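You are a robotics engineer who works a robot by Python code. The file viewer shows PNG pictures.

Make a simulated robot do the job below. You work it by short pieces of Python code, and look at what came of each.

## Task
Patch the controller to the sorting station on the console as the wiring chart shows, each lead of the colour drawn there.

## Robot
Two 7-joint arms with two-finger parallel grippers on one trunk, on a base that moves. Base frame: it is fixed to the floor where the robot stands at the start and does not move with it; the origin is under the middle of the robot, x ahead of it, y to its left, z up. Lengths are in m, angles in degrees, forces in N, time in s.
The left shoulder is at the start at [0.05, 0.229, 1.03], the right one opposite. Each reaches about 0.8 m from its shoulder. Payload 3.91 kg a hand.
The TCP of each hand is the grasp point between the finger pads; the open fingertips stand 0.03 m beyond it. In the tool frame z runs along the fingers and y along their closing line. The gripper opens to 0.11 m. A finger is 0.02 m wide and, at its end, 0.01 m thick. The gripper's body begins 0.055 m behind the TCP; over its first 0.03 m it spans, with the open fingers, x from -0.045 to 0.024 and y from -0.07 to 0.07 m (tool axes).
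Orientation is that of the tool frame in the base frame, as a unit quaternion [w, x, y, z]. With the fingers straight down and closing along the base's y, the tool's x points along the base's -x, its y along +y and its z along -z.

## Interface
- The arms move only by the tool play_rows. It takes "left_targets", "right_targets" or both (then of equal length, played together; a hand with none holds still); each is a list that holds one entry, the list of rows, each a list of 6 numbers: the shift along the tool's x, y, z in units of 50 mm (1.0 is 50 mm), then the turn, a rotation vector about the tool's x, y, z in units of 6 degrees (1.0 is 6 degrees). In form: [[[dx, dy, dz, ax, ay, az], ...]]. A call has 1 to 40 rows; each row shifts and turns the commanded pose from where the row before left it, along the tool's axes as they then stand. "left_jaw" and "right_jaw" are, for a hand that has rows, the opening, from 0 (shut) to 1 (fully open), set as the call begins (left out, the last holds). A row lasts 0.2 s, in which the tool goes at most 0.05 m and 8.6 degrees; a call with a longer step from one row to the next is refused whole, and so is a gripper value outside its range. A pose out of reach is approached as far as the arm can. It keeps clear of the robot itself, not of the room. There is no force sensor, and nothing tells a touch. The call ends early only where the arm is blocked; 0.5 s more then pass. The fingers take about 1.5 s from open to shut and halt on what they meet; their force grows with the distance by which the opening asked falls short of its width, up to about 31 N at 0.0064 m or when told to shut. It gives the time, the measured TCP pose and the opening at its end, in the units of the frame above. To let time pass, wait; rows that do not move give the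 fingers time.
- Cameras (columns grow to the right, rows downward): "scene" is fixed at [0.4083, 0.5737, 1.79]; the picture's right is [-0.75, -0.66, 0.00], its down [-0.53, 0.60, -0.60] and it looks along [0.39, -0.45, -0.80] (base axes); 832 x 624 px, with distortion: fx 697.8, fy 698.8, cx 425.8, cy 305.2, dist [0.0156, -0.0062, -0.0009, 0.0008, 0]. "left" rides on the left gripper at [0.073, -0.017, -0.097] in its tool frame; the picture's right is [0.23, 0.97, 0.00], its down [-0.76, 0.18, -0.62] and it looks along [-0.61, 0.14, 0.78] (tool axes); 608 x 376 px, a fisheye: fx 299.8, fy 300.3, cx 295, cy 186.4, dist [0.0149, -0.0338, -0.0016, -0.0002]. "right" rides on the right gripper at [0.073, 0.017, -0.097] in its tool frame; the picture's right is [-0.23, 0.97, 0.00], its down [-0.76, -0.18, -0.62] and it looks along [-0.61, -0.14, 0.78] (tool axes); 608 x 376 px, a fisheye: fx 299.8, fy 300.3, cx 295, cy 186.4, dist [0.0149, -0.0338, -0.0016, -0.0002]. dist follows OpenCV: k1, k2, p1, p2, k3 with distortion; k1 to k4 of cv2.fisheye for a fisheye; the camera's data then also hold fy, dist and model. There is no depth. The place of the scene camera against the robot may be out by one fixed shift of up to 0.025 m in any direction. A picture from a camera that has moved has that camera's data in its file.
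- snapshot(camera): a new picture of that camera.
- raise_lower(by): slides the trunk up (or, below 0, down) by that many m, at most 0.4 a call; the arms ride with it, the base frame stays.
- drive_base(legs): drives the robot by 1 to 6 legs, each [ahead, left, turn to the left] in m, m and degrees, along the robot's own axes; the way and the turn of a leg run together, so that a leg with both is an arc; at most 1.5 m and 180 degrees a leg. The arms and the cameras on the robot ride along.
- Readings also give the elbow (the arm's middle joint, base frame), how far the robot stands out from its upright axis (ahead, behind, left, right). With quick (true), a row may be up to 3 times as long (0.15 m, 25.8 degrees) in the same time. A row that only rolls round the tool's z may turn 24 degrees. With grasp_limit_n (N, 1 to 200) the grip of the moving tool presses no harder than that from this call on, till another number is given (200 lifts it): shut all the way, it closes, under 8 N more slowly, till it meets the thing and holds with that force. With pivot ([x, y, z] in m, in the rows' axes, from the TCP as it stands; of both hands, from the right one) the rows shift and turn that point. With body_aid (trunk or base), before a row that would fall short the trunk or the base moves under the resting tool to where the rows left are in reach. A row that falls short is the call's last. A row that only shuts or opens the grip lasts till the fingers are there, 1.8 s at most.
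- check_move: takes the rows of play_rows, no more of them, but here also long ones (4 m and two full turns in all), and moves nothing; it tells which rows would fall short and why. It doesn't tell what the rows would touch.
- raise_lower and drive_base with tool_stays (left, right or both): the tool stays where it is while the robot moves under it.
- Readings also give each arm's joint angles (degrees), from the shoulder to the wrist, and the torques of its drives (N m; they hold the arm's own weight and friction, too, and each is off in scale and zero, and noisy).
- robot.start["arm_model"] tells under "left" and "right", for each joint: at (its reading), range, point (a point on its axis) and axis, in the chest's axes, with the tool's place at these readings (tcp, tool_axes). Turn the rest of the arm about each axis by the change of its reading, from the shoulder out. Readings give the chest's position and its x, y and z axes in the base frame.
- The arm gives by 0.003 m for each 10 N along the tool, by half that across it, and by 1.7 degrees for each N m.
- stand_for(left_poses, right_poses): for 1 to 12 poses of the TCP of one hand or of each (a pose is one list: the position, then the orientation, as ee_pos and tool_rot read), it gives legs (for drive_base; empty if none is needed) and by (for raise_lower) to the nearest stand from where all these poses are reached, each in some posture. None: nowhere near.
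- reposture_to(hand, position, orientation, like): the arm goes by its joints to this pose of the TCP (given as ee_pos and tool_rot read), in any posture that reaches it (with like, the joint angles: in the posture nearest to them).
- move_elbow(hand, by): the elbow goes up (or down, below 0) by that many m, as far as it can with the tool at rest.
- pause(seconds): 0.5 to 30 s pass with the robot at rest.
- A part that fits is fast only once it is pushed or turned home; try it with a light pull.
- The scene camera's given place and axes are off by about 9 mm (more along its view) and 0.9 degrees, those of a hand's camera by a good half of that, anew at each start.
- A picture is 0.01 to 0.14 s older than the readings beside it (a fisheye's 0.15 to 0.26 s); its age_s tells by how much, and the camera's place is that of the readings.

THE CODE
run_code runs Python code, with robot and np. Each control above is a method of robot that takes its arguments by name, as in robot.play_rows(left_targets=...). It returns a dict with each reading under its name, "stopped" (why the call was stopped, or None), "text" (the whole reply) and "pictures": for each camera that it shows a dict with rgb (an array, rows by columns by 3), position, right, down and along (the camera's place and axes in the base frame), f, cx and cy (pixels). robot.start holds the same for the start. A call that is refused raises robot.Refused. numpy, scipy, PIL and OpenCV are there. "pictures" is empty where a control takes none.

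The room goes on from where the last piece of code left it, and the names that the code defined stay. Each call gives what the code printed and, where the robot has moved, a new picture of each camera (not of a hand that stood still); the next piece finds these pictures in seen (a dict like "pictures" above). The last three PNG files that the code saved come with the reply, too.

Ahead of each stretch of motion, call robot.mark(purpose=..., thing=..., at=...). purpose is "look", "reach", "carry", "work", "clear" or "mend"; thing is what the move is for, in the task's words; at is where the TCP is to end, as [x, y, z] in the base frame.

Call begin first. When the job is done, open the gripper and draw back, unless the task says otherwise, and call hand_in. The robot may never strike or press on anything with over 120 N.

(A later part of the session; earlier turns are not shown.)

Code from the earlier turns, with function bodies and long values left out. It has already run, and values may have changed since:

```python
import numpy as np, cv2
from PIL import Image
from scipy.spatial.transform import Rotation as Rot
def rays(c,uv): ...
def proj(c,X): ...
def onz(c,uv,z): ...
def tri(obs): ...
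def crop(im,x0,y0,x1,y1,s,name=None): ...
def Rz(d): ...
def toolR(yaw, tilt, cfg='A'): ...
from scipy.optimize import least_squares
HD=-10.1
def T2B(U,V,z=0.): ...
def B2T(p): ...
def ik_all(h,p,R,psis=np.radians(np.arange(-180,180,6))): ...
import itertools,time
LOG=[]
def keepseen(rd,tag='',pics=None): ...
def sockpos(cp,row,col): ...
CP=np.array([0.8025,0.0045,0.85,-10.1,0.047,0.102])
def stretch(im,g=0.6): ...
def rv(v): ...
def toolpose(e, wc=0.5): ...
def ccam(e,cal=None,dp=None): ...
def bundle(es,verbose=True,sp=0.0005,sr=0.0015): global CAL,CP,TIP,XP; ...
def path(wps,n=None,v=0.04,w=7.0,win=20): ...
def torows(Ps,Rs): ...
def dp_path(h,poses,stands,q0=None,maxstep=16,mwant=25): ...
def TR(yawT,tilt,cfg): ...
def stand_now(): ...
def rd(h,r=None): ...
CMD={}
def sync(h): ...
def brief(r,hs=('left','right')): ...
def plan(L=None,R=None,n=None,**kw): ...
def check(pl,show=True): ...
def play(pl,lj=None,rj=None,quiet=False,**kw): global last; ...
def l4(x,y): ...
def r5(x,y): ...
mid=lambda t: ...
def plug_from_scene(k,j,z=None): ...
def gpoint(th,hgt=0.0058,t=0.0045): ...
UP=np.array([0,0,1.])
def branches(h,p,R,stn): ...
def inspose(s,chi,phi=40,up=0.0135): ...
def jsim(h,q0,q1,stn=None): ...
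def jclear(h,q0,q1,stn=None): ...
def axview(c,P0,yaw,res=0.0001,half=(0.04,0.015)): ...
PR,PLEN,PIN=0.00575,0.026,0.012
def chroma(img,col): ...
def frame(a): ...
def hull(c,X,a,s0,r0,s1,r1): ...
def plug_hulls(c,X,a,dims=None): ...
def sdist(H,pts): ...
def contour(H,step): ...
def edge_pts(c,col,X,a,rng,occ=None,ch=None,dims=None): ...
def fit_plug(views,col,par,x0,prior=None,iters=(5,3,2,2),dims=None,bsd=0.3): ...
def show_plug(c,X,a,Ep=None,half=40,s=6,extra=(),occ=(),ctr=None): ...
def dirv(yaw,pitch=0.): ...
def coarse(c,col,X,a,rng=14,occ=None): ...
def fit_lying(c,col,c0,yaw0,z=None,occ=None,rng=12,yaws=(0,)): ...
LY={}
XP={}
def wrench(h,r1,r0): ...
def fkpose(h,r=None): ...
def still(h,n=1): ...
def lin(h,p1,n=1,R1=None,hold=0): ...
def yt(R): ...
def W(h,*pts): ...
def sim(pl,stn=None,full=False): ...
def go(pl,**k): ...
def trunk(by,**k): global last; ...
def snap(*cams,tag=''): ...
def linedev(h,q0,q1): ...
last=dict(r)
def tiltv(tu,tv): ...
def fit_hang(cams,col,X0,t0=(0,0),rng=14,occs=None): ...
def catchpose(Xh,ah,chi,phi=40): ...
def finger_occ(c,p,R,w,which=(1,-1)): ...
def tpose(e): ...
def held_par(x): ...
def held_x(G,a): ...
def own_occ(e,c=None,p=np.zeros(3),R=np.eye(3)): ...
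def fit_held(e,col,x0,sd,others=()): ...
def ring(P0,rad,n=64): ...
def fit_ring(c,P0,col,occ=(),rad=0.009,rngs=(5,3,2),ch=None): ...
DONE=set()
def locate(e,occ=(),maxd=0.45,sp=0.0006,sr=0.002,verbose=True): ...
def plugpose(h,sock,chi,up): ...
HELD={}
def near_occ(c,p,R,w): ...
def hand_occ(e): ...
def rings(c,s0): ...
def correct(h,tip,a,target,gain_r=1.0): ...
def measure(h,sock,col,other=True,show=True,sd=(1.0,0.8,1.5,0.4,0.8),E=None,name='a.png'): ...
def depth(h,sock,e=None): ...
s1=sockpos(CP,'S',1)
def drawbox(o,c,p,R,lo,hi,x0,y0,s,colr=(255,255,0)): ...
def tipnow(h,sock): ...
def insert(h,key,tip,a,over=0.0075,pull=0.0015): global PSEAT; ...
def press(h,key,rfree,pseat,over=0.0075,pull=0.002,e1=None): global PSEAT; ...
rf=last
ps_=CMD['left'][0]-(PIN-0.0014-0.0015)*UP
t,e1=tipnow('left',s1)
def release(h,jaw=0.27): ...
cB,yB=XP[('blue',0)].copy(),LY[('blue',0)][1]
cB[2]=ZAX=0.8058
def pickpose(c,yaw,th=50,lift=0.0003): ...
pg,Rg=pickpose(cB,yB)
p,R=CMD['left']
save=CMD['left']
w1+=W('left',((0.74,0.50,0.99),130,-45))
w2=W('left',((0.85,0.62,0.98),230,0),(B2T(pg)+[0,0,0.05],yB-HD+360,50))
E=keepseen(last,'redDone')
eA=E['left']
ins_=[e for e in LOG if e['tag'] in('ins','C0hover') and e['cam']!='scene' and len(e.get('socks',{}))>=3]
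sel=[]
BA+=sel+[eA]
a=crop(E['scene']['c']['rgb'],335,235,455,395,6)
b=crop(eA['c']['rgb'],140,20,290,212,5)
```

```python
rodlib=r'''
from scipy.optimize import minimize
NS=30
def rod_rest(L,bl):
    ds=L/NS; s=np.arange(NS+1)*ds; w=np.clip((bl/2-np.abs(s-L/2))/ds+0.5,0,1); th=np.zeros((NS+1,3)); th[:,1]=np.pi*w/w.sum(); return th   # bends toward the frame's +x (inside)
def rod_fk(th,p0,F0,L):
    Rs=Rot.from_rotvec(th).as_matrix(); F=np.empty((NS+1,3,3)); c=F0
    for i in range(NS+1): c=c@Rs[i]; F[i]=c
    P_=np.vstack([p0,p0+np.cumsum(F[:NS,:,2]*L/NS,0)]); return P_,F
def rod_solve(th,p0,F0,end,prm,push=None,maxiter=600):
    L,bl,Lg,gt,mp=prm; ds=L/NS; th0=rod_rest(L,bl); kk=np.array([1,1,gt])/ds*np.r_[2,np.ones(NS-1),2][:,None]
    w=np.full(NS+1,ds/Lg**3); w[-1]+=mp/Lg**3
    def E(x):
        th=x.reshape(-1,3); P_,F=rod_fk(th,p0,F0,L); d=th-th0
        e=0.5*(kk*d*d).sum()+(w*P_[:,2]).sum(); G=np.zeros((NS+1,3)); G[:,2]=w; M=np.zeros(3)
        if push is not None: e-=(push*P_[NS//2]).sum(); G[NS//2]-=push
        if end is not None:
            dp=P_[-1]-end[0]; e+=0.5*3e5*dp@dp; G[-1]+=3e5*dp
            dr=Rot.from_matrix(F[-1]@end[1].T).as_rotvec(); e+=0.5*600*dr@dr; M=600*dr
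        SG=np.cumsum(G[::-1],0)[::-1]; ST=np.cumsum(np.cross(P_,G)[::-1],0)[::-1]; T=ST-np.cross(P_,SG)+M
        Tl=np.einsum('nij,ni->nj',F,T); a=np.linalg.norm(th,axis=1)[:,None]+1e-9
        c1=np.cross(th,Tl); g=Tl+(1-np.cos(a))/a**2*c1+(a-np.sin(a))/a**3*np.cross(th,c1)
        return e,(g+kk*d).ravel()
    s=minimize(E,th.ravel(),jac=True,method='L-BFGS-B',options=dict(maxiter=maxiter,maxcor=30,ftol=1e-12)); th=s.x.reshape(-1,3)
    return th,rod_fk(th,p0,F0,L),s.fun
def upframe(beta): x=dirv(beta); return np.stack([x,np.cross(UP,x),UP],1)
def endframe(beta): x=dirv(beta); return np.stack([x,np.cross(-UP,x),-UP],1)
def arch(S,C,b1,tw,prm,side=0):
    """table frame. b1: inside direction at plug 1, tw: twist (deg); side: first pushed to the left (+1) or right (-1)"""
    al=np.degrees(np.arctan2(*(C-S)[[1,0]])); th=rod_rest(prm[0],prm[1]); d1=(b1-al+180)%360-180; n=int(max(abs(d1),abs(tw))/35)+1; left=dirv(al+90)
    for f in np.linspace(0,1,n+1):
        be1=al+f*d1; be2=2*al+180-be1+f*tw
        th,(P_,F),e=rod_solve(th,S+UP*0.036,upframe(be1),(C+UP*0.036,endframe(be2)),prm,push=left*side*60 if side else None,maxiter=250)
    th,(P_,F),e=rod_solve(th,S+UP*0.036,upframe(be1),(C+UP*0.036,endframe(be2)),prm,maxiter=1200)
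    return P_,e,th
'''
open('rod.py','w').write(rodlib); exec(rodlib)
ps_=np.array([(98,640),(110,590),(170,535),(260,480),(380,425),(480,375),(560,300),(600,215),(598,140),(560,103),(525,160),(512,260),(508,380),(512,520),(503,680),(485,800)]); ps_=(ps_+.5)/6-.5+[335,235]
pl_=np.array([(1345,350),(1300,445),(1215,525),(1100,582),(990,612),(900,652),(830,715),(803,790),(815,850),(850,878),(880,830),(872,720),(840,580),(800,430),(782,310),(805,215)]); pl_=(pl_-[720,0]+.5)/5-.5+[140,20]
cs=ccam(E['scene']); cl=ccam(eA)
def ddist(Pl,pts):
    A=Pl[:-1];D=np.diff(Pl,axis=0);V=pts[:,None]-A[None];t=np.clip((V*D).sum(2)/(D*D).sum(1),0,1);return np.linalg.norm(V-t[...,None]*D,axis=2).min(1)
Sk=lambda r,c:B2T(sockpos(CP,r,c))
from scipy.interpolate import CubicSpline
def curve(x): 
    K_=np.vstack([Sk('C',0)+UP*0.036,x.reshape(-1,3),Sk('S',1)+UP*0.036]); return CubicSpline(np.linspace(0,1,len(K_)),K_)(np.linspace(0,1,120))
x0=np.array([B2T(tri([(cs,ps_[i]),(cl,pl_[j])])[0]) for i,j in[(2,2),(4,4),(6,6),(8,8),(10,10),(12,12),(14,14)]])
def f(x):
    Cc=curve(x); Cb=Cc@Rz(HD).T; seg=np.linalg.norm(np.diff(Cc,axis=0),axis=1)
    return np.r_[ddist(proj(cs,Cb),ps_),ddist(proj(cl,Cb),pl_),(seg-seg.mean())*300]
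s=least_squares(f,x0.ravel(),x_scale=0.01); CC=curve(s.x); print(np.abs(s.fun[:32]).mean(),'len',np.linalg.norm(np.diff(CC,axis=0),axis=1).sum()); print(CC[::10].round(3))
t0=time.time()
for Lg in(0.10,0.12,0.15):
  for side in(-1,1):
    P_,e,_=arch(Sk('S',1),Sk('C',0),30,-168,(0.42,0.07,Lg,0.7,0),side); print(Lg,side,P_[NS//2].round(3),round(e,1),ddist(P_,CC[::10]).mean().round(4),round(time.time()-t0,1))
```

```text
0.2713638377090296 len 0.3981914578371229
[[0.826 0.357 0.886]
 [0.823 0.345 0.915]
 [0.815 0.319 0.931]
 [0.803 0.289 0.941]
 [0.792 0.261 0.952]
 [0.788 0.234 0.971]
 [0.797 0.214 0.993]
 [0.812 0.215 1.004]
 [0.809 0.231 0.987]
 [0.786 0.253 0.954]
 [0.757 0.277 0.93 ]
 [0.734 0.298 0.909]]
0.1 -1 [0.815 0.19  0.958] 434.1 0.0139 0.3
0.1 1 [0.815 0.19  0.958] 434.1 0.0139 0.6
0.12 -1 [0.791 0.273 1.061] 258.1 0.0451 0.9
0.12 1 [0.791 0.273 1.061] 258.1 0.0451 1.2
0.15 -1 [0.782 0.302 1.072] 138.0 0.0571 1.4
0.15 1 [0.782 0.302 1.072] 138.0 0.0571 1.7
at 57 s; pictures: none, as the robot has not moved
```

```python
t0=time.time(); res=[]
for Lg in(0.095,0.105,0.115):
  for gt in(0.5,1.0):
    for b1,tw in((30,-168),(30,-130),(30,-210)):
      P_,e,_=arch(Sk('S',1),Sk('C',0),b1,tw,(0.40,0.07,Lg,gt,0),-1); res.append((ddist(P_,CC[::10]).mean().round(4),Lg,gt,b1,tw,P_[NS//2].round(3)))
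for r_ in sorted(res,key=lambda t:t[0])[:6]: print(r_)
_,Lg,gt,_,_,_=sorted(res,key=lambda t:t[0])[0]; PRM=(0.40,0.07,Lg,gt,0)
def lean(S,C,b1,tw,side):
    al=np.degrees(np.arctan2(*(C-S)[[1,0]])); P_,e,_=arch(S,C,b1,tw,PRM,side); d=P_[NS//2]-(S+C)/2; return d@dirv(al+90),d[2],P_
S_,C_=Sk('S',0),Sk('C',1)
print('lean to the left in cm (pushed left/right); rows: inside direction minus span direction; columns: twist',list(range(-180,181,90)))
for d1 in(-135,-90,-45,0,45,90,135,180):
    print('%4d'%d1,'  '.join('%3d/%3d'%tuple(lean(S_,C_,-25+d1,tw,sd)[0]*100 for sd in(1,-1)) for tw in range(-180,181,90)))
print(time.time()-t0)
```

```text
(np.float64(0.0124), 0.105, 1.0, 30, -210, array([0.811, 0.213, 0.976]))
(np.float64(0.0137), 0.095, 0.5, 30, -210, array([0.811, 0.198, 0.947]))
(np.float64(0.014), 0.095, 0.5, 30, -168, array([0.813, 0.199, 0.962]))
(np.float64(0.0152), 0.095, 0.5, 30, -130, array([0.816, 0.202, 0.972]))
(np.float64(0.0155), 0.095, 1.0, 30, -130, array([0.816, 0.197, 0.955]))
(np.float64(0.0158), 0.095, 1.0, 30, -168, array([0.813, 0.196, 0.938]))
lean to the left in cm (pushed left/right); rows: inside direction minus span direction; columns: twist [-180, -90, 0, 90, 180]
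-135   7/  7   10/ 10   12/ 12   14/ 14  -13/-13
 -90   0/  0    6/  6   10/ 10   12/ 12   13/ 13
 -45  -8/ -8    0/  0    6/  6   10/ 10   13/ 13
   0 -11/-11   -7/ -7    0/  0    7/  7   11/ 11
  45 -13/-13  -10/-10   -6/ -6    0/  0    8/  8
  90 -13/-13  -12/-12  -10/-10   -6/ -6    0/  0
 135  13/ 13  -14/-14  -12/-12  -10/-10   -8/ -8
 180  11/ 11   12/ 12   13/ 13   13/ 13  -11/-11
20.70980191230774
at 57 s; pictures: none, as the robot has not moved
```

```python
HPICK=np.array([-1.2,-5.9,49.6,0.15,-0.2])
STB=(0.335,0.30,0,1.25)
cB,yB=XP[('blue',1)].copy(),LY[('blue',1)][1]; cB[2]=ZAX; pg,Rg=pickpose(cB,yB); print(B2T(pg),yB-HD)
def seq(h,start,*pts):
    sv=CMD[h]; CMD[h]=start; w=W(h,*pts); CMD[h]=sv; return w
def trial(h,start,stn,*pts,full=False):
    sim({h:path([start]+seq(h,start,*pts))},stn,full)
st0=(CMD['left'][0]+T2B(-0.07,-0.02),CMD['left'][1])
trial('left',st0,STB,((0.82,0.58,0.97),230,0),(B2T(pg)+[0,0,0.05],yB-HD+360,50),(B2T(pg),yB-HD+360,50))
trial('left',(pg,Rg),STB,(B2T(pg)+[0,0,0.03],yB-HD+360,50),((0.86,0.68,1.08),290,30),((0.80,0.66,1.28),230,0),((0.68,0.52,1.33),180,-20),((0.66,0.25,1.33),155,-25))
for pt in[((0.70,0.43,1.07),135,-20),((0.68,0.40,1.08),150,-20),((0.66,0.25,1.33),155,-25),((0.66,0.30,1.33),140,-30)]: print(pt,branches('left',T2B(*pt[0]),TR(pt[1],pt[2],'up'),STB))
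HELD['left']=HPICK.copy()
for chi in(-10,-25,-40): print(chi,branches('left',*plugpose('left',sockpos(CP,'S',0),chi,0),STB))
for V in(0.15,0.22,0.3):
    print('catch',V,branches('right',*catchpose(T2B(0.72,V,0.96),-UP,85),STB))
for chi in(85,100): print(chi,branches('right',*plugpose('right',sockpos(CP,'C',1),chi,0),STB))
```

```text
[0.9138 0.6325 0.8266] -28.843033333918882
left rows 35 min margin 2 clr 93 chart 0.339 end q [ 52.  52. -87.  67. 131. -10. 120.] psi [108. 102.]
left rows 34 min margin 15 clr 65 chart 0.359 end q [140.  14. -89. 104. 118. -80.  68.] psi [102. 126.]
((0.7, 0.43, 1.07), 135, -20) [  51   44  -47  134 -113  100 -151] m9 psi59 | [  51   44  -47  134   67 -100   29] m9 psi59
((0.68, 0.4, 1.08), 150, -20) [  57   36  -54  138 -117  108 -126] m6 psi59 | [  57   36  -54  138   63 -108   54] m6 psi59
((0.66, 0.25, 1.33), 155, -25) [ 136   14  -84  104  -66   85 -110] m30 psi119 | [136  14 -84 104 114 -85  70] m30 psi119
((0.66, 0.3, 1.33), 140, -30) [ 124   26  -73  116  -73   86 -123] m28 psi102 | [124  26 -73 116 107 -86  57] m28 psi102
-10 [  94    9 -142  124 -159   71  -43] m4 psi126 | [  2  18 -47 124 -12 -81  40] m20 psi18
-25 none | [ -6  15 -34 125   0 -73  14] m18 psi12
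-40 [  15   38  -53  124 -161   62 -156] m3 psi48 | [ -9   9 -21 124  15 -74 -15] m19 psi6
catch 0.15 [  15   42  -18  118 -101   85  133] m26 psi48 | [ 15  42 -18 118  79 -85 -47] m26 psi48
catch 0.22 [  18   29  -24  119 -113   89  140] m25 psi36 | [ 18  29 -24 119  67 -89 -40] m25 psi36
catch 0.3 [  23   19  -34  116 -123   89  148] m24 psi29 | [ 27  23 -38 116  60 -84 -29] m28 psi36
85 [  37   18  -46   82 -113   69  131] m40 psi42 | [ 64  28 -90  82  96 -41 -44] m51 psi84
100 [ 65  24 -89  72 -70  53 112] m46 psi84 | [ 65  24 -89  72 110 -53 -68] m46 psi84
at 57 s; pictures: none, as the robot has not moved
```

```python
def drive(dU,dV,**k):
    global last
    c0,Rc=stand_now(); v=Rc.T@T2B(dU,dV); before={h:fkpose(h) for h in CMD}
    r=robot.drive_base(legs=[[float(v[0]),float(v[1]),0.0]],**k); last=dict(r)
    for h in CMD: resync(h)
    print('chest T',B2T(r['chest position']),r['robot x, y, heading'],r['stopped']); return r
def resync(h):
    a,b=fkpose(h),rd(h); CMD[h]=(0.65*a[0]+0.35*b[0],a[1]@rv(0.4*Rot.from_matrix(a[1].T@b[1]).as_rotvec()))
def psisim(h,pl,stn=None):
    """joint way if the elbow moves as little as it can"""
    q=np.array(last[h+'_joint angles']); out=[]
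    for p,R in zip(*pl[h]):
        c,Rc=stn or stand_now(); Q,el,ps=ik_all(h,Rc.T@(p-c),Rc.T@R,np.radians(np.arange(-180,180,1.5)))
        if len(Q)==0: break
        i=(((Q-q)**2)*[2,2,1,1,0.5,0.5,0.3]).sum(1).argmin(); q=Q[i]; out.append(np.r_[q,ps[i]])
    return np.array(out)
robot.mark(purpose='reach',thing='blue lead',at=[float(v) for v in pg])
drive(-0.07,-0.02)
pl=plan(L=W('left',((0.80,0.58,0.96),230,0),(B2T(pg)+[0,0,0.05],yB-HD+360,50)))
print(psisim('left',pl)[::3].round()); check(pl)
```

```text
chest T [0.3344 0.3032 1.2504] [0.383, 0.2381, -9.9] None
[[  76.   80. -108.  141.   39.  -31.   31.  101.]
 [  73.   76. -103.  141.   36.  -45.   47.   98.]
 [  71.   69.  -96.  137.   41.  -63.   62.   93.]
 [  74.   62.  -93.  129.   52.  -74.   74.   92.]
 [  76.   58.  -93.  118.   63.  -79.   84.   92.]
 [  77.   55.  -91.  105.   75.  -80.   91.   92.]
 [  75.   54.  -89.   93.   85.  -79.   97.   92.]
 [  72.   53.  -87.   83.   94.  -74.  104.   92.]
 [  68.   54.  -84.   76.  101.  -66.  111.   92.]
 [  65.   56.  -85.   74.  109.  -52.  119.   94.]
 [  62.   57.  -88.   75.  115.  -33.  127.   99.]
 [  60.   57.  -93.   76.  111.  -12.  144.  104.]]
check: every row is in reach
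at 58 s; pictures: scene, right, left
```

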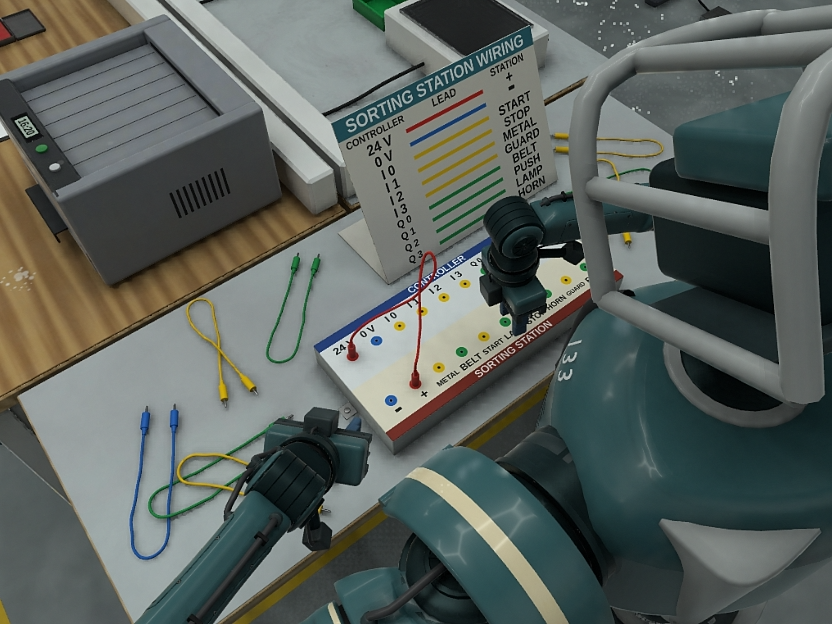

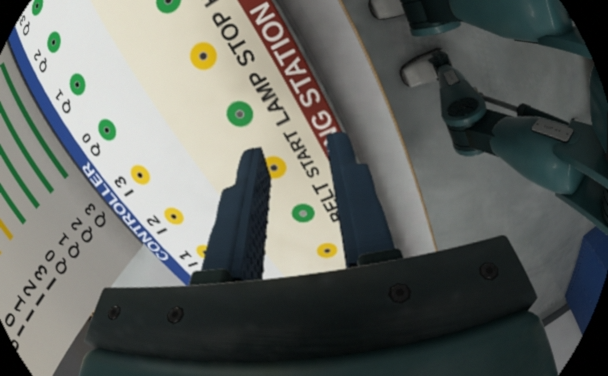

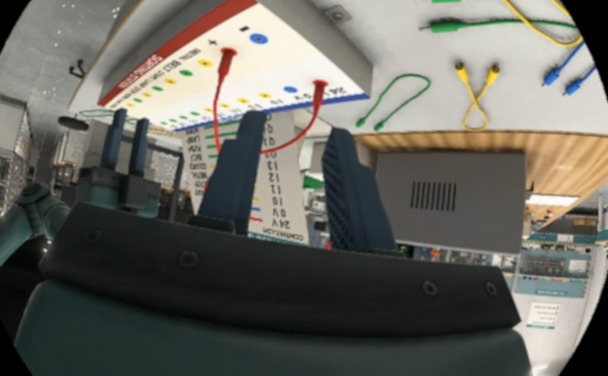

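```python
E=keepseen(last,'stand2')
for h in('left','right'): locate(E[h],hand_occ(E[h]),sp=0.002)
pl=plan(L=W('left',((0.80,0.58,0.96),240,0),(B2T(pg)+[0,0,0.045],yB-HD+360,48)),w=8.0,v=0.045)
r=go(pl,lj=0.28)
def aim(h,col,c0,yaw0,e=None,rng=12,yaws=(0,)):
    e=e or snap(h,tag='aim')[h]; c=ccam(e); X,yw,info=fit_lying(c,col,c0,yaw0,occ=hand_occ(e),rng=rng,yaws=yaws)
    print('  plug at',B2T(X),'yaw %.1f'%(yw-HD),'moved mm',(B2T(X-c0)*1000).round(1),info['rms'],info['n'],'q %.2f'%info['q'])
    Image.fromarray(show_plug(c,X,dirv(yw),info['E'][0],half=50,s=4)).save('a.png'); return X,yw,e
X,yw,e=aim('left','b',cB,yB)
```

```text
locate left ['C1', 'C2', 'C3', 'S0', 'S2', 'S3', 'S4'] rms 0.05 dp [ 0.8  0.9 -1.1] [-0.05 -0.02 -0.07]
  locate right ['C4', 'C5', 'C6', 'C7', 'C8', 'C9', 'S2', 'S3', 'S4', 'S5', 'S6'] rms 0.08 dp [ 0.8 -0.3 -0.1] [-0.08  0.16  0.05]
left rows 30 min margin 2 clr 133 chart 0.343 end q [  65.   56. -101.   76.  111.   -9.  148.] psi [102. 108.]
t 64.8 stopped None
  left T [0.9146 0.6312 0.871 ] err mm(T) [ 0.8 -1.3 -0.6] deg [-0.07  0.05 -0.23] w 0.0306 q [53.2, 56.0, -82.2, 75.1, 97.2, -16.3, 153.6]
  plug at [0.9329 0.6219 0.8058] yaw -28.5 moved mm [ 0.  -0.1  0. ] [0.1] [173] q 0.92
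at 65 s; pictures: scene, left, a.png
```

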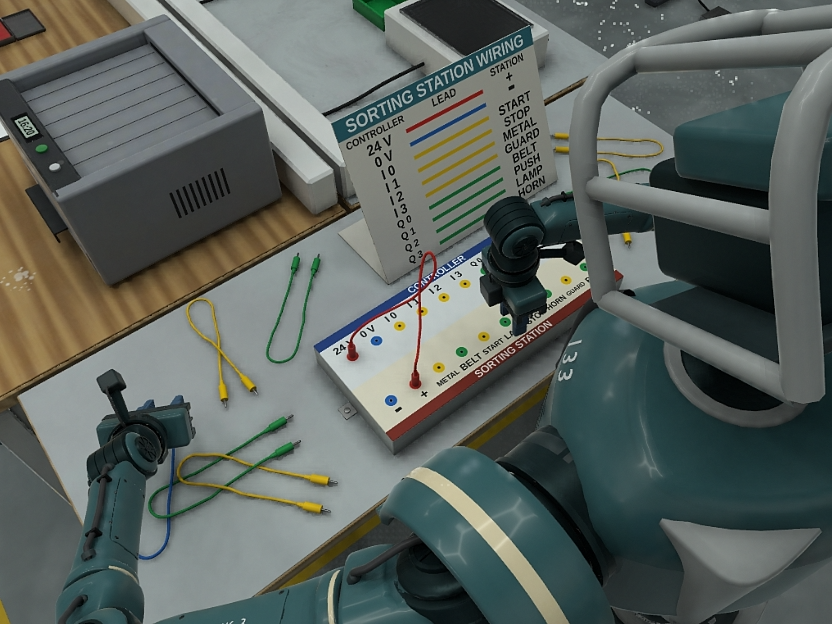

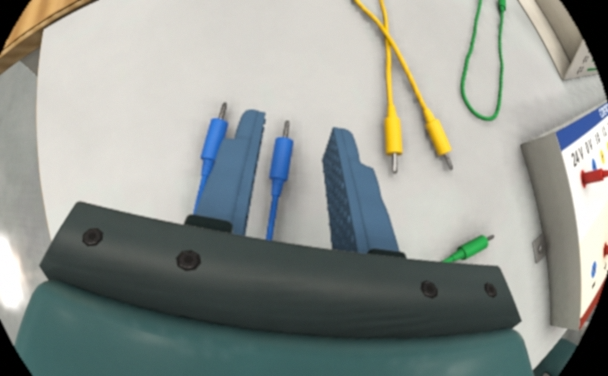

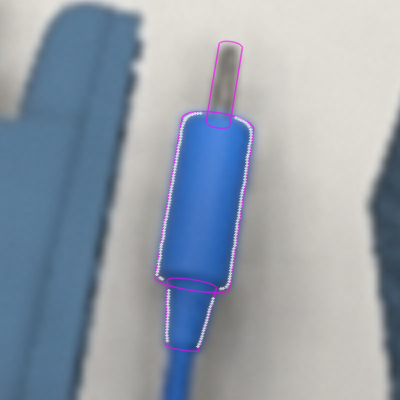

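```python
def jawkw(h,v): return {('lj' if h=='left' else 'rj'):v}
def grab(h,X,yw,e,th=50):
    pg,Rg=pickpose(X,yw,th); off=CMD[h][0]-tpose(e)[0]; off[2]=0; pg=pg+0.7*off; r0=last
    r=play(plan(**{h[0].upper():[(pg+0.01*UP,Rg,0.7),(pg-0.0015*UP,Rg,0.3)]},win=8),quiet=True)
    print('  down: give %.1f'%((fkpose(h)[0]-CMD[h][0])[2]*1000),'F',wrench(h,last,r0)[0],r['stopped'])
    if r['stopped']: return None
    r=play(lin(h,pg-0.0003*UP,1,hold=3),quiet=True,**jawkw(h,0)); e2=snap(h,tag='closed')[h]
    print('  width',last[h+'_width'],'q',last[h+'_joint angles']); return e2
def held_table(h,col,e2,th=50):
    x0=HPICK.copy()
    if th!=50:
        d=held_x(*gpoint(th,hgt=0.00575,t=0.0055))-held_x(*gpoint(50,hgt=0.00575,t=0.0055)); x0=x0+d
    if h=='right': x0[3]=-0.3; x0[4]=0.1
    x,info=fit_held(e2,col,x0,[2.5,0.3,0.7,0.3,0.6]); print('  held',x.round(1),info['rms'],info['n']); HELD[h]=x
    Image.fromarray(show_plug(info['cams'][0],info['X'],info['a'],info['E'][0],60,4)).save('a.png')
e2=grab('left',X,yw,e); held_table('left','b',e2)
```

```text
down: give 1.4 F [ 1.9 -1.5  1.1] None
  width 0.0101 q [42.5, 50.7, -71.6, 67.2, 108.7, -14.7, 134.2]
  held [ 0.6 -5.9 49.7  0.1 -0.4] [0.24] [126]
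at 67 s; pictures: scene, left, a.png
```

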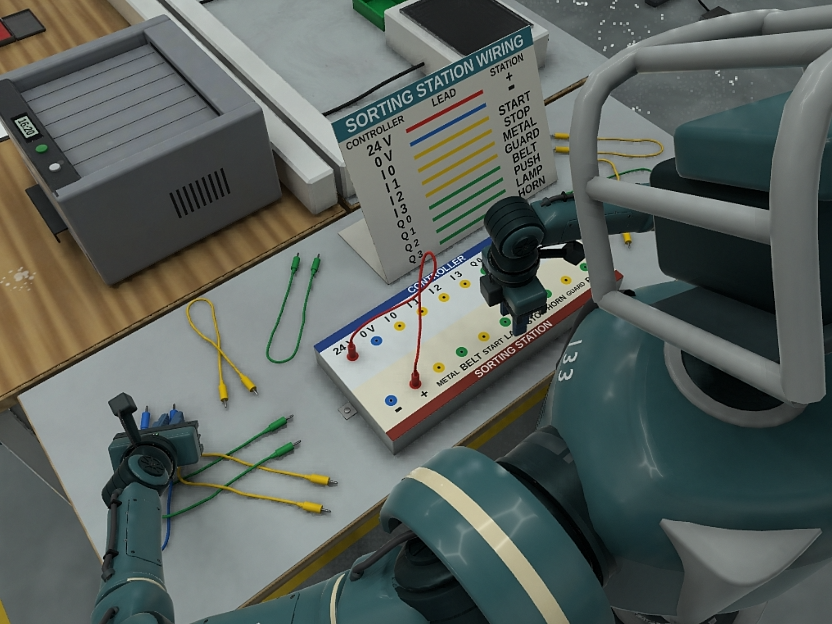

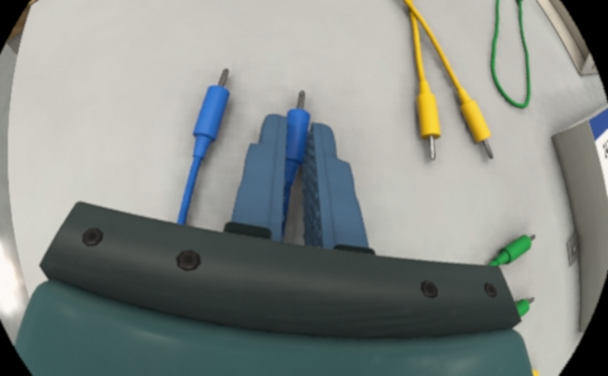

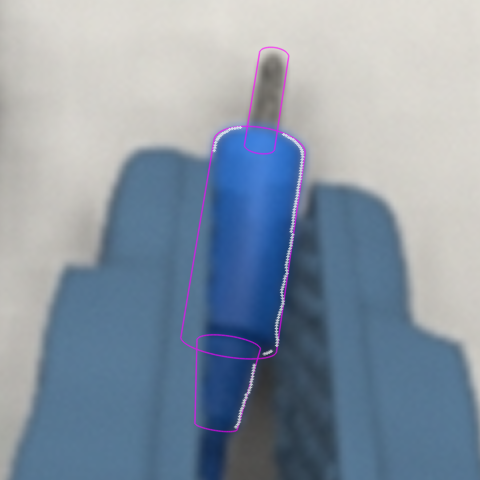

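```python
p0=B2T(CMD['left'][0])
robot.mark(purpose='carry',thing='blue lead',at=[float(v) for v in T2B(0.645,0.245,1.32)])
pl=plan(L=W('left',(p0+[0,0,0.03],yw-HD+360,48,0.5),((0.87,0.67,1.05),300,30,0.8),((0.81,0.68,1.33),235,0,0.8)),R=W('right',((0.685,0.11,1.0),265,-40)),win=40)
r=go(pl,rj=0.45)
```

```text
left rows 25 min margin 10 clr 93 chart 0.360 end q [ 147.   43. -137.   69.  127. -103.   68.] psi [ 90. 114.]
right rows 25 min margin 14 clr 139 chart 0.210 end q [ 34.  73. -50. 124.  99. -57. -47.] psi [72. 84.]
t 72.9 stopped None
  left T [0.8113 0.68   1.3292] err mm(T) [ 1.3  0.  -0.8] deg [-0.16  0.03 -0.13] w 0.0102 q [130.0, 49.6, -103.5, 68.8, 108.3, -115.3, 75.2]
  right T [0.6846 0.1084 0.9975] err mm(T) [-0.4 -1.6 -2.5] deg [ 0.05 -0.02 -0.04] w 0.0499 q [30.5, 72.3, -45.7, 124.5, 98.0, -57.6, -47.7]
at 73 s; pictures: scene, right, left
```

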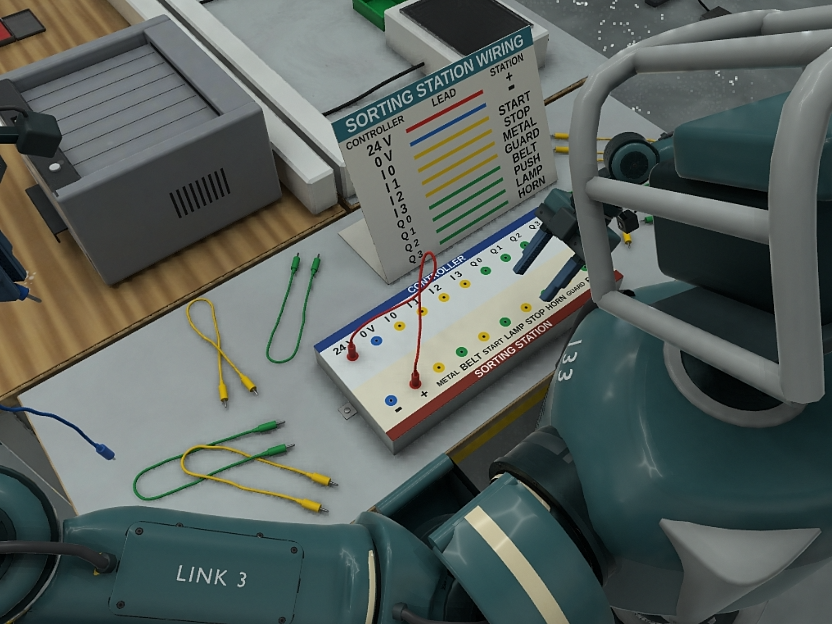

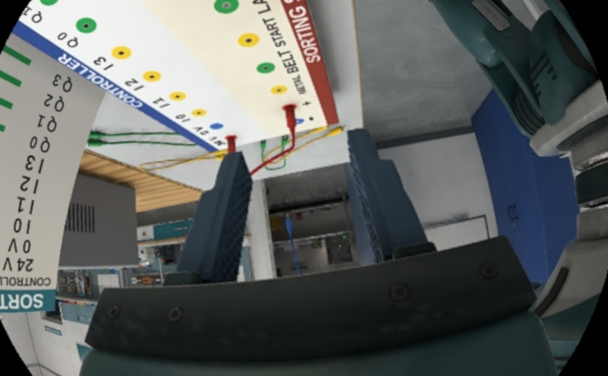

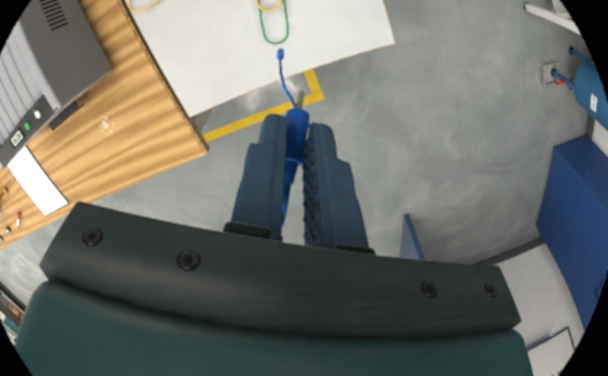

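```python
pl=plan(L=W('left',((0.68,0.56,1.325),195,-20,0.9),((0.65,0.25,1.32),155,-30,0.9)),win=62)
r=go(pl)
```

```text
left rows 22 min margin 3 clr 69 chart 0.440 end q [135.  14. -82. 110. 108. -83.  76.] psi [ 96. 120.]
t 79.1 stopped None
  left T [0.6484 0.2505 1.3192] err mm(T) [-1.6  0.5 -0.8] deg [-0.09 -0.04 -0.14] w 0.0102 q [139.7, 14.5, -87.2, 110.6, 111.4, -77.8, 74.6]
at 79 s; pictures: scene, left
```

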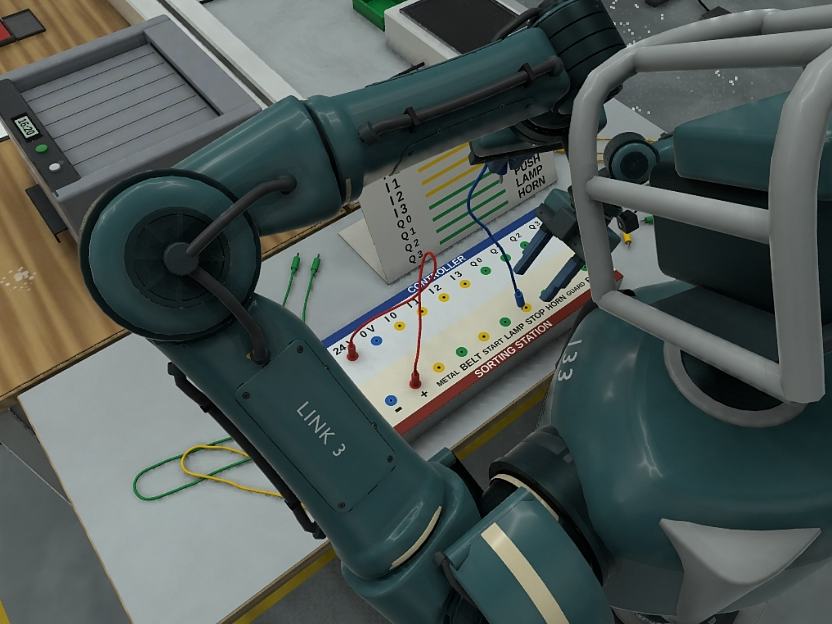

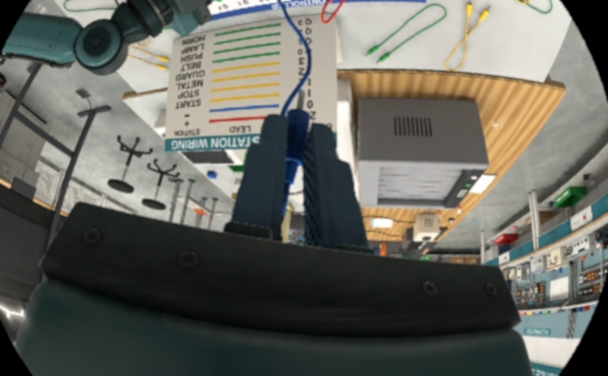

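```python
def settle(h,col,X0,cams=('scene',),rng=30,tol=0.0015,px0=None,maxn=8):
    prev=None
    for k in range(maxn):
        E=snap(h,*cams,tag='hang'); cc=[ccam(E[n]) for n in(h,)+tuple(cams)]
        if px0 is not None and k==0: X0=tri([(c,u) for c,u in zip(cc,px0)])[0]
        Xh,ah,tl,info=fit_hang(cc,col,X0,rng=rng,occs=[hand_occ(E[h])]+[hand_occ(E[n]) if n!='scene' else None for n in cams])
        print('  ',B2T(Xh),tl.round(1),info['rms'],info['n'],info['sd'].round(1))
        if prev is not None and np.linalg.norm(Xh-prev)<tol: break
        prev=X0=Xh; robot.pause(seconds=0.6)
    ims=[]
    for c,Ep in zip(cc,info['E']):
        half=int(np.clip(0.03*c['f']/np.linalg.norm(c['position']-Xh),15,60)); ims.append(cv2.resize(show_plug(c,Xh,ah,Ep,half,int(round(200/half))),(400,400)))
    Image.fromarray(np.hstack(ims)).save('a.png'); return Xh,ah,E
cs=ccam(LOG[0]); X0=onz(cs,[(519,298)],0.96)[0]; print(B2T(X0))
Xh,ah,E=settle('right','b',X0,rng=45)
Image.fromarray(E['right']['c']['rgb']).save('b.png')
```

```text
[0.6886 0.1456 0.96  ]
   [0.6972 0.1818 0.9626] [ -5.5 -12.1] [0.19, None] [148, 0] [ 2.4 11.3  3.6  3.2 12.7]
   [0.7045 0.2064 0.9571] [-1.1  3.8] [0.28, 0.12] [137, 32] [0.2 0.7 0.3 1.2 4.6]
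   [0.6792 0.1575 0.9682] [13.6 -6.5] [0.38, 0.64] [14, 14] [ 0.8  2.7  1.2  8.  19.8]
   [0.6806 0.1486 0.9715] [  9.2 -23.1] [0.07, 0.44] [14, 2] [1.  3.7 1.4 3.  6. ]
   [0.6835 0.0943 0.9973] [-2. -6.] [0.29, None] [118, 0] [0.5 2.1 0.7 1.4 5.8]
   [0.7002 0.1184 1.0133] [-64.9   6.9] [0.15, 0.82] [5, 9] [ 1.1  2.6  2.8 15.4 32. ]
   [0.71   0.1704 0.9916] [-89.9  89.6] [0.24, None] [19, 0] [ 67.5 317.   39.3  20.2  66.2]
   [0.7068 0.1495 0.9844] [ 23.5 -12.3] [0.09, 0.68] [16, 18] [1.  2.8 1.  3.4 9.7]
at 88 s; pictures: scene, a.png, b.png
```

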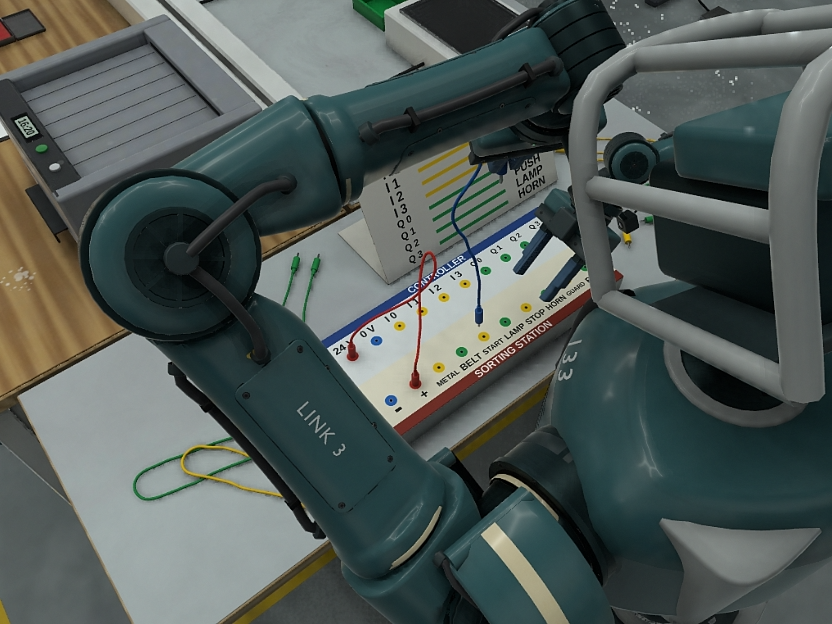

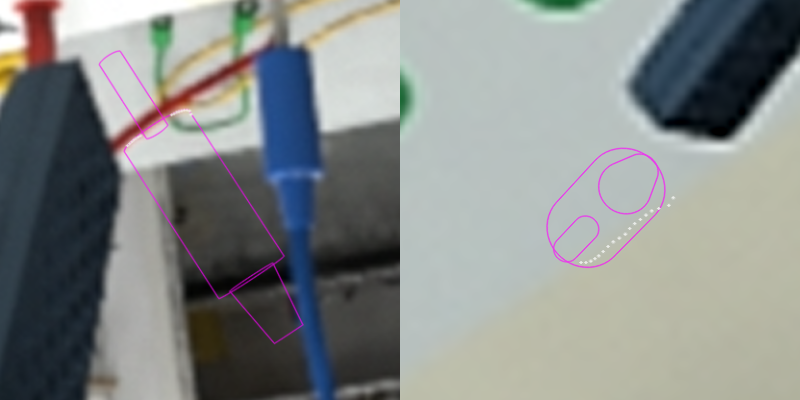

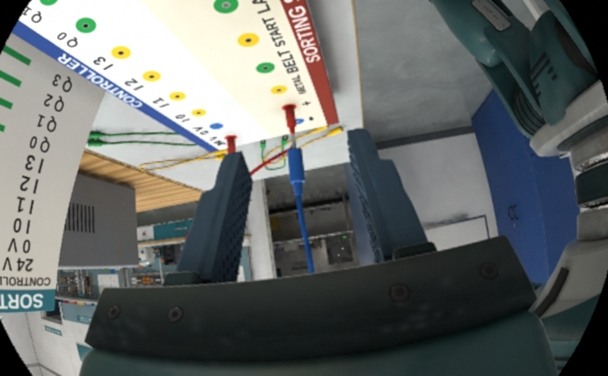

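```python
def find_hang(ch,cs,col,X0,span=0.09):
    d=X0-ch['position']; D=np.linalg.norm(d); best_=None
    for Dk in D+np.arange(-span,span+0.001,0.015):
        if Dk<0.11: continue
        Xk=ch['position']+d/D*Dk; sh,q=coarse(ch,col,Xk,-UP,60); Xk=ch['position']+rays(ch,proj(ch,Xk)[0]+sh)[0]*Dk
        if cs is not None:
            sh2,q2=coarse(cs,col,Xk,-UP,7)
            if best_ is None or q+q2>best_[0]: best_=(q+q2,tri([(ch,proj(ch,Xk)[0]),(cs,proj(cs,Xk)[0]+sh2)])[0],q,q2)
        elif best_ is None or q>best_[0]: best_=(q,Xk,q,0)
    return best_[1],best_[2],best_[3]
def settle(h,col,X0,cams=('scene',),tol=0.0015,maxn=8,wait=0):
    prev=None
    if wait: robot.pause(seconds=wait)
    for k in range(maxn):
        E=snap(h,*cams,tag='hang'); cc=[ccam(E[n]) for n in(h,)+tuple(cams)]
        X1,q1,q2=find_hang(cc[0],cc[1],col,X0)
        Xh,ah,tl,info=fit_hang(cc,col,X1,rng=3,occs=[hand_occ(E[h])]+[hand_occ(E[n]) if n!='scene' else None for n in cams])
        ok=min(info['n'])>15 and max(info['rms'])<0.6 if min(info['n'])>0 else False
        print('  ',B2T(Xh),tl.round(1),info['rms'],info['n'],'q %.2f %.2f'%(q1,q2))
        if ok and prev is not None and np.linalg.norm(Xh-prev)<tol: break
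        prev=Xh if ok else None; robot.pause(seconds=0.6)
    ims=[]
    for c,Ep in zip(cc,info['E']):
        half=int(np.clip(0.03*c['f']/np.linalg.norm(c['position']-Xh),15,60)); ims.append(cv2.resize(show_plug(c,Xh,ah,Ep,half,int(round(200/half))),(400,400)))
    Image.fromarray(np.hstack(ims)).save('a.png'); return Xh,ah,E
Xh,ah,E=settle('right','b',T2B(0.69,0.22,0.96),maxn=4)
```

```text
[0.7054 0.2097 0.9563] [-2.3 -2.7] [0.35, 0.08] [131, 45] q 0.88 0.72
   [0.7054 0.2097 0.9563] [-2.5 -2.7] [0.3, 0.09] [131, 45] q 0.88 0.72
at 89 s; pictures: scene, a.png
```

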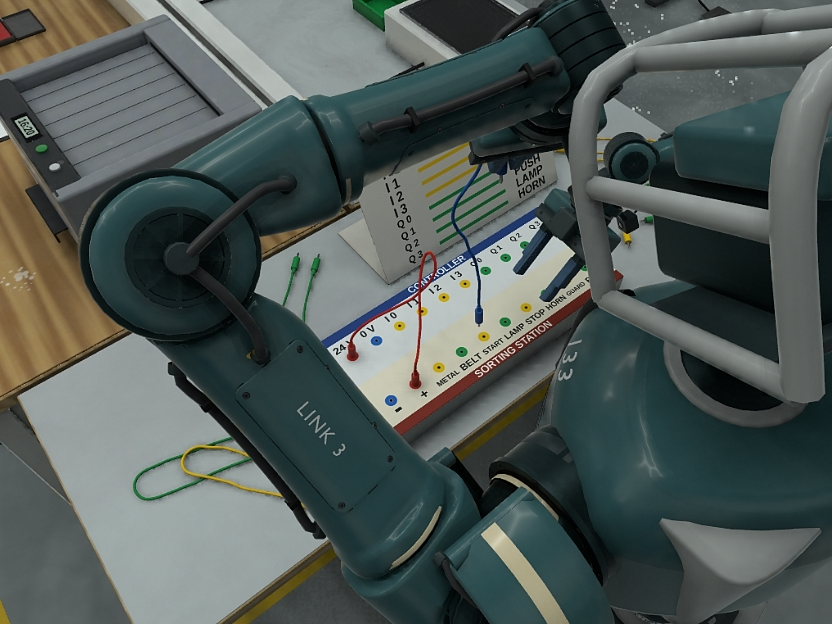

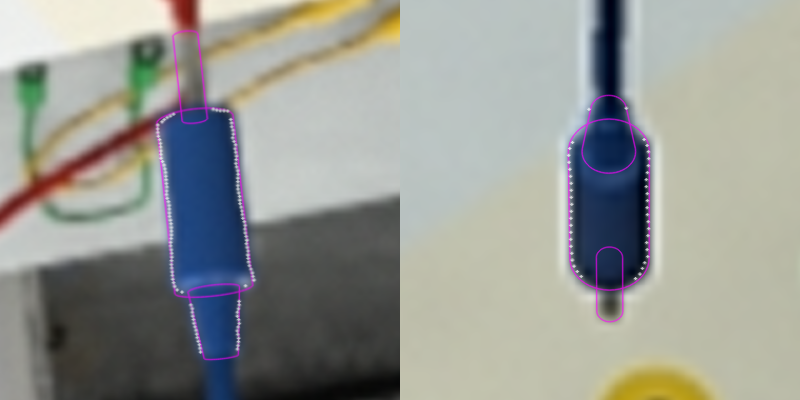

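```python
def catch(h,col,Xh,ah,chi,e0):
    ah=0.6*ah+0.4*(-UP); pc,Rc=catchpose(Xh,ah,chi); d=Rz(HD)@dirv(chi)
    robot.mark(purpose='reach',thing='free plug of the %s lead'%CN[col],at=[float(v) for v in pc])
    r=go(plan(**{h[0].upper():[(pc-0.03*d,Rc,0.6),(pc,Rc,0.4)]},win=15),quiet=True,**jawkw(h,0.3))
    if r is None: return None
    e=snap(h,tag='catch')[h]; p,R=tpose(e); x0=held_x(R.T@(Xh-p),R.T@ah)
    c=ccam(e); sh,q=coarse(c,col,Xh,ah,25); print('  expected in hand',x0.round(1),'shift px',sh,'q %.2f'%q)
    if np.abs(sh).max()>9 or q<0.6: print('  NOT CLOSED'); Image.fromarray(e['c']['rgb']).save('a.png'); return None
    r=play(still(h,4),quiet=True,**jawkw(h,0)); e2=snap(h,tag='closed')[h]; x0[3]=-0.3 if h=='right' else 0.15; x0[4]=0
    x,info=fit_held(e2,col,x0,[3,0.7,1.5,0.3,0.6]); HELD[h]=x; print('  width',last[h+'_width'],'held',x.round(1),info['rms'],info['n'])
    Image.fromarray(show_plug(info['cams'][0],info['X'],info['a'],info['E'][0],60,4)).save('a.png'); return e2
CN=dict(r='red',b='blue',y='yellow',g='green')
def span(pl):
    n=len(next(iter(pl.values()))[0]); o=[]
    for i in range(n):
        ends=[]
        for h in('left','right'):
            p,R=(pl[h][0][i],pl[h][1][i]) if h in pl else CMD[h]; G,a=held_par(HELD[h]); ends.append(p+R@(G-0.023*a))
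        o.append(np.linalg.norm(ends[0]-ends[1]))
    return np.array(o)
def handgap(pl):
    n=len(next(iter(pl.values()))[0]); m=9
    PT=np.array([[x,y,z] for x in(-0.024,0.024) for y in np.linspace(-0.07,0.07,7) for z in(-0.055,-0.09)]+[[-0.045,y,z] for y in(-0.023,0.023) for z in(-0.055,-0.085)]+[[x,y,z] for x in(-0.01,0.01) for y in(-0.03,0.03) for z in(-0.03,0,0.03)]+[[0.09,0,-0.1]]+[[0.05*np.cos(t),0.05*np.sin(t),z] for t in np.arange(8)*np.pi/4 for z in(-0.15,-0.2)])
    for i in range(n):
        A,B=[PT@(pl[h][1][i] if h in pl else CMD[h][1]).T+(pl[h][0][i] if h in pl else CMD[h][0]) for h in('left','right')]
        m=min(m,np.linalg.norm(A[:,None]-B[None],axis=2).min())
    return m
e2=catch('right','b',Xh,ah,85,E['right'])
sC=sockpos(CP,'C',1); pR=plugpose('right',sC,90,0.007)
pl=plan(L=W('left',((0.66,0.30,1.15),158,-28),((0.68,0.40,1.06),163,-25,0.7)),R=[(T2B(0.80,0.17,0.935),pR[1],0.7),(T2B(0.822,0.23,0.912),pR[1],0.6),(pR[0],pR[1],0.4)],win=25)
print(span(pl).round(2),handgap(pl)); sim(pl)
```

```text
right rows 6 min margin 19 clr 165 chart 0.214 end q [ 42.  54. -59. 122.  81. -61. -30.] psi [84. 72.]
  expected in hand [-0.9 -1.2 49.8 -0.3  1.2] shift px [0. 2.] q 0.84
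  width 0.0106 held [-1.  -1.4 50.  -0.2  0.2] [0.3] [132]
[0.34 0.34 0.33 0.32 0.31 0.29 0.28 0.27 0.26 0.25 0.24 0.23 0.22 0.21 0.21] 0.13080381812967257
left rows 14 min margin 3 clr 68 chart 0.355 end q [ 126.   29. -129.  140.   67.  -54.   99.] psi [126. 126.]
right rows 14 min margin 22 clr 99 chart 0.090 end q [ 52.  26. -70.  80.  86. -57. -50.] psi [66. 66.]
at 92 s; pictures: scene, right, a.png
```

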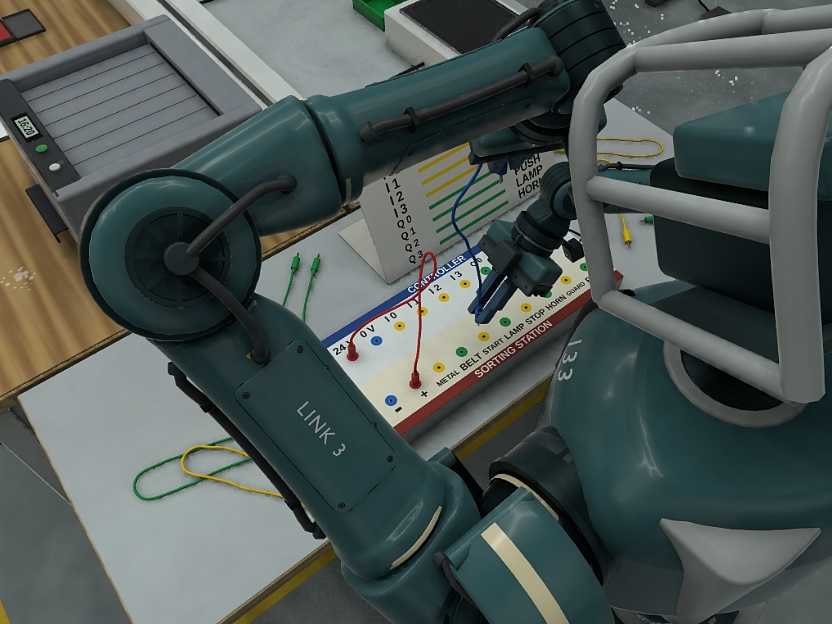

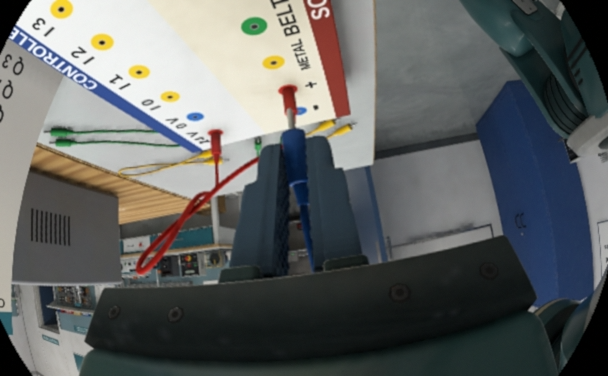

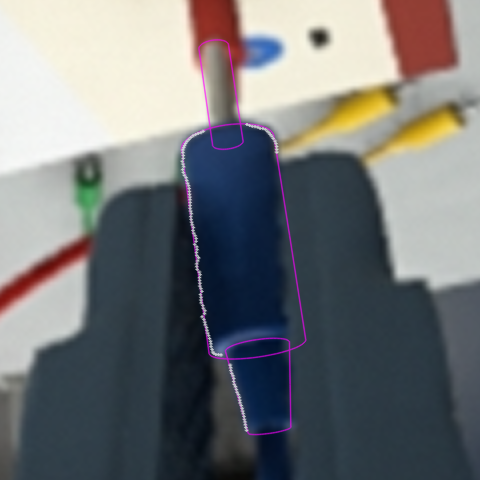

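```python
pl=plan(L=W('left',((0.67,0.28,1.13),150,-30),((0.685,0.365,1.01),138,-30,0.7)),R=[(T2B(0.80,0.165,0.935),pR[1],0.7),(T2B(0.822,0.23,0.912),pR[1],0.6),(pR[0],pR[1],0.35)],win=25)
print(span(pl).round(2),handgap(pl))
robot.mark(purpose='carry',thing='blue lead, plug for 0 V',at=[float(v) for v in plugpose('right',sC,90,-PIN)[0]])
r=go(pl)
if r: x,tip,a,E=measure('right',sC,'b',sd=(1.0,1.5,2.0,0.4,0.8))
```

```text
[0.34 0.34 0.33 0.31 0.3  0.28 0.26 0.24 0.23 0.22 0.2  0.19 0.17 0.17 0.16] 0.091129627111029
left rows 14 min margin 7 clr 68 chart 0.318 end q [ 117.   27. -135.  137.   44.  -42.   88.] psi [126. 126.]
right rows 14 min margin 22 clr 99 chart 0.089 end q [ 52.  26. -70.  80.  86. -57. -50.] psi [66. 66.]
t 94.8 stopped None
  left T [0.6848 0.3655 1.0092] err mm(T) [-0.2  0.5 -0.8] deg [-0.2  -0.14 -0.04] w 0.0102 q [110.6, 31.3, -129.5, 136.7, 45.6, -47.6, 81.8]
  right T [0.8257 0.2941 0.9058] err mm(T) [ 1.  -1.1  1.4] deg [-0.11  0.28 -0.22] w 0.0106 q [46.4, 22.9, -59.3, 79.8, 79.4, -64.0, -51.2]
  locate right ['C1', 'C2', 'S0', 'S2'] rms 0.05 dp [-0.5 -0.3 -0.7] [-0.    0.01  0.12]
  locate left ['C1', 'C4', 'C5', 'S0', 'S2', 'S3', 'S4', 'S5', 'S6'] rms 0.06 dp [-0.6 -0.2 -0.3] [ 0.05 -0.04 -0.03]
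  held [-0.6 -2.6 49.1 -0.1  0.7] sd [0.3 0.5 1.3 0.1 0.5] [0.32, 0.53] [130, 33] | tip-sock [ 0.7 -1.1  6.8] lean [-0.7 -1.1]
at 95 s; pictures: scene, right, left, a.png
```

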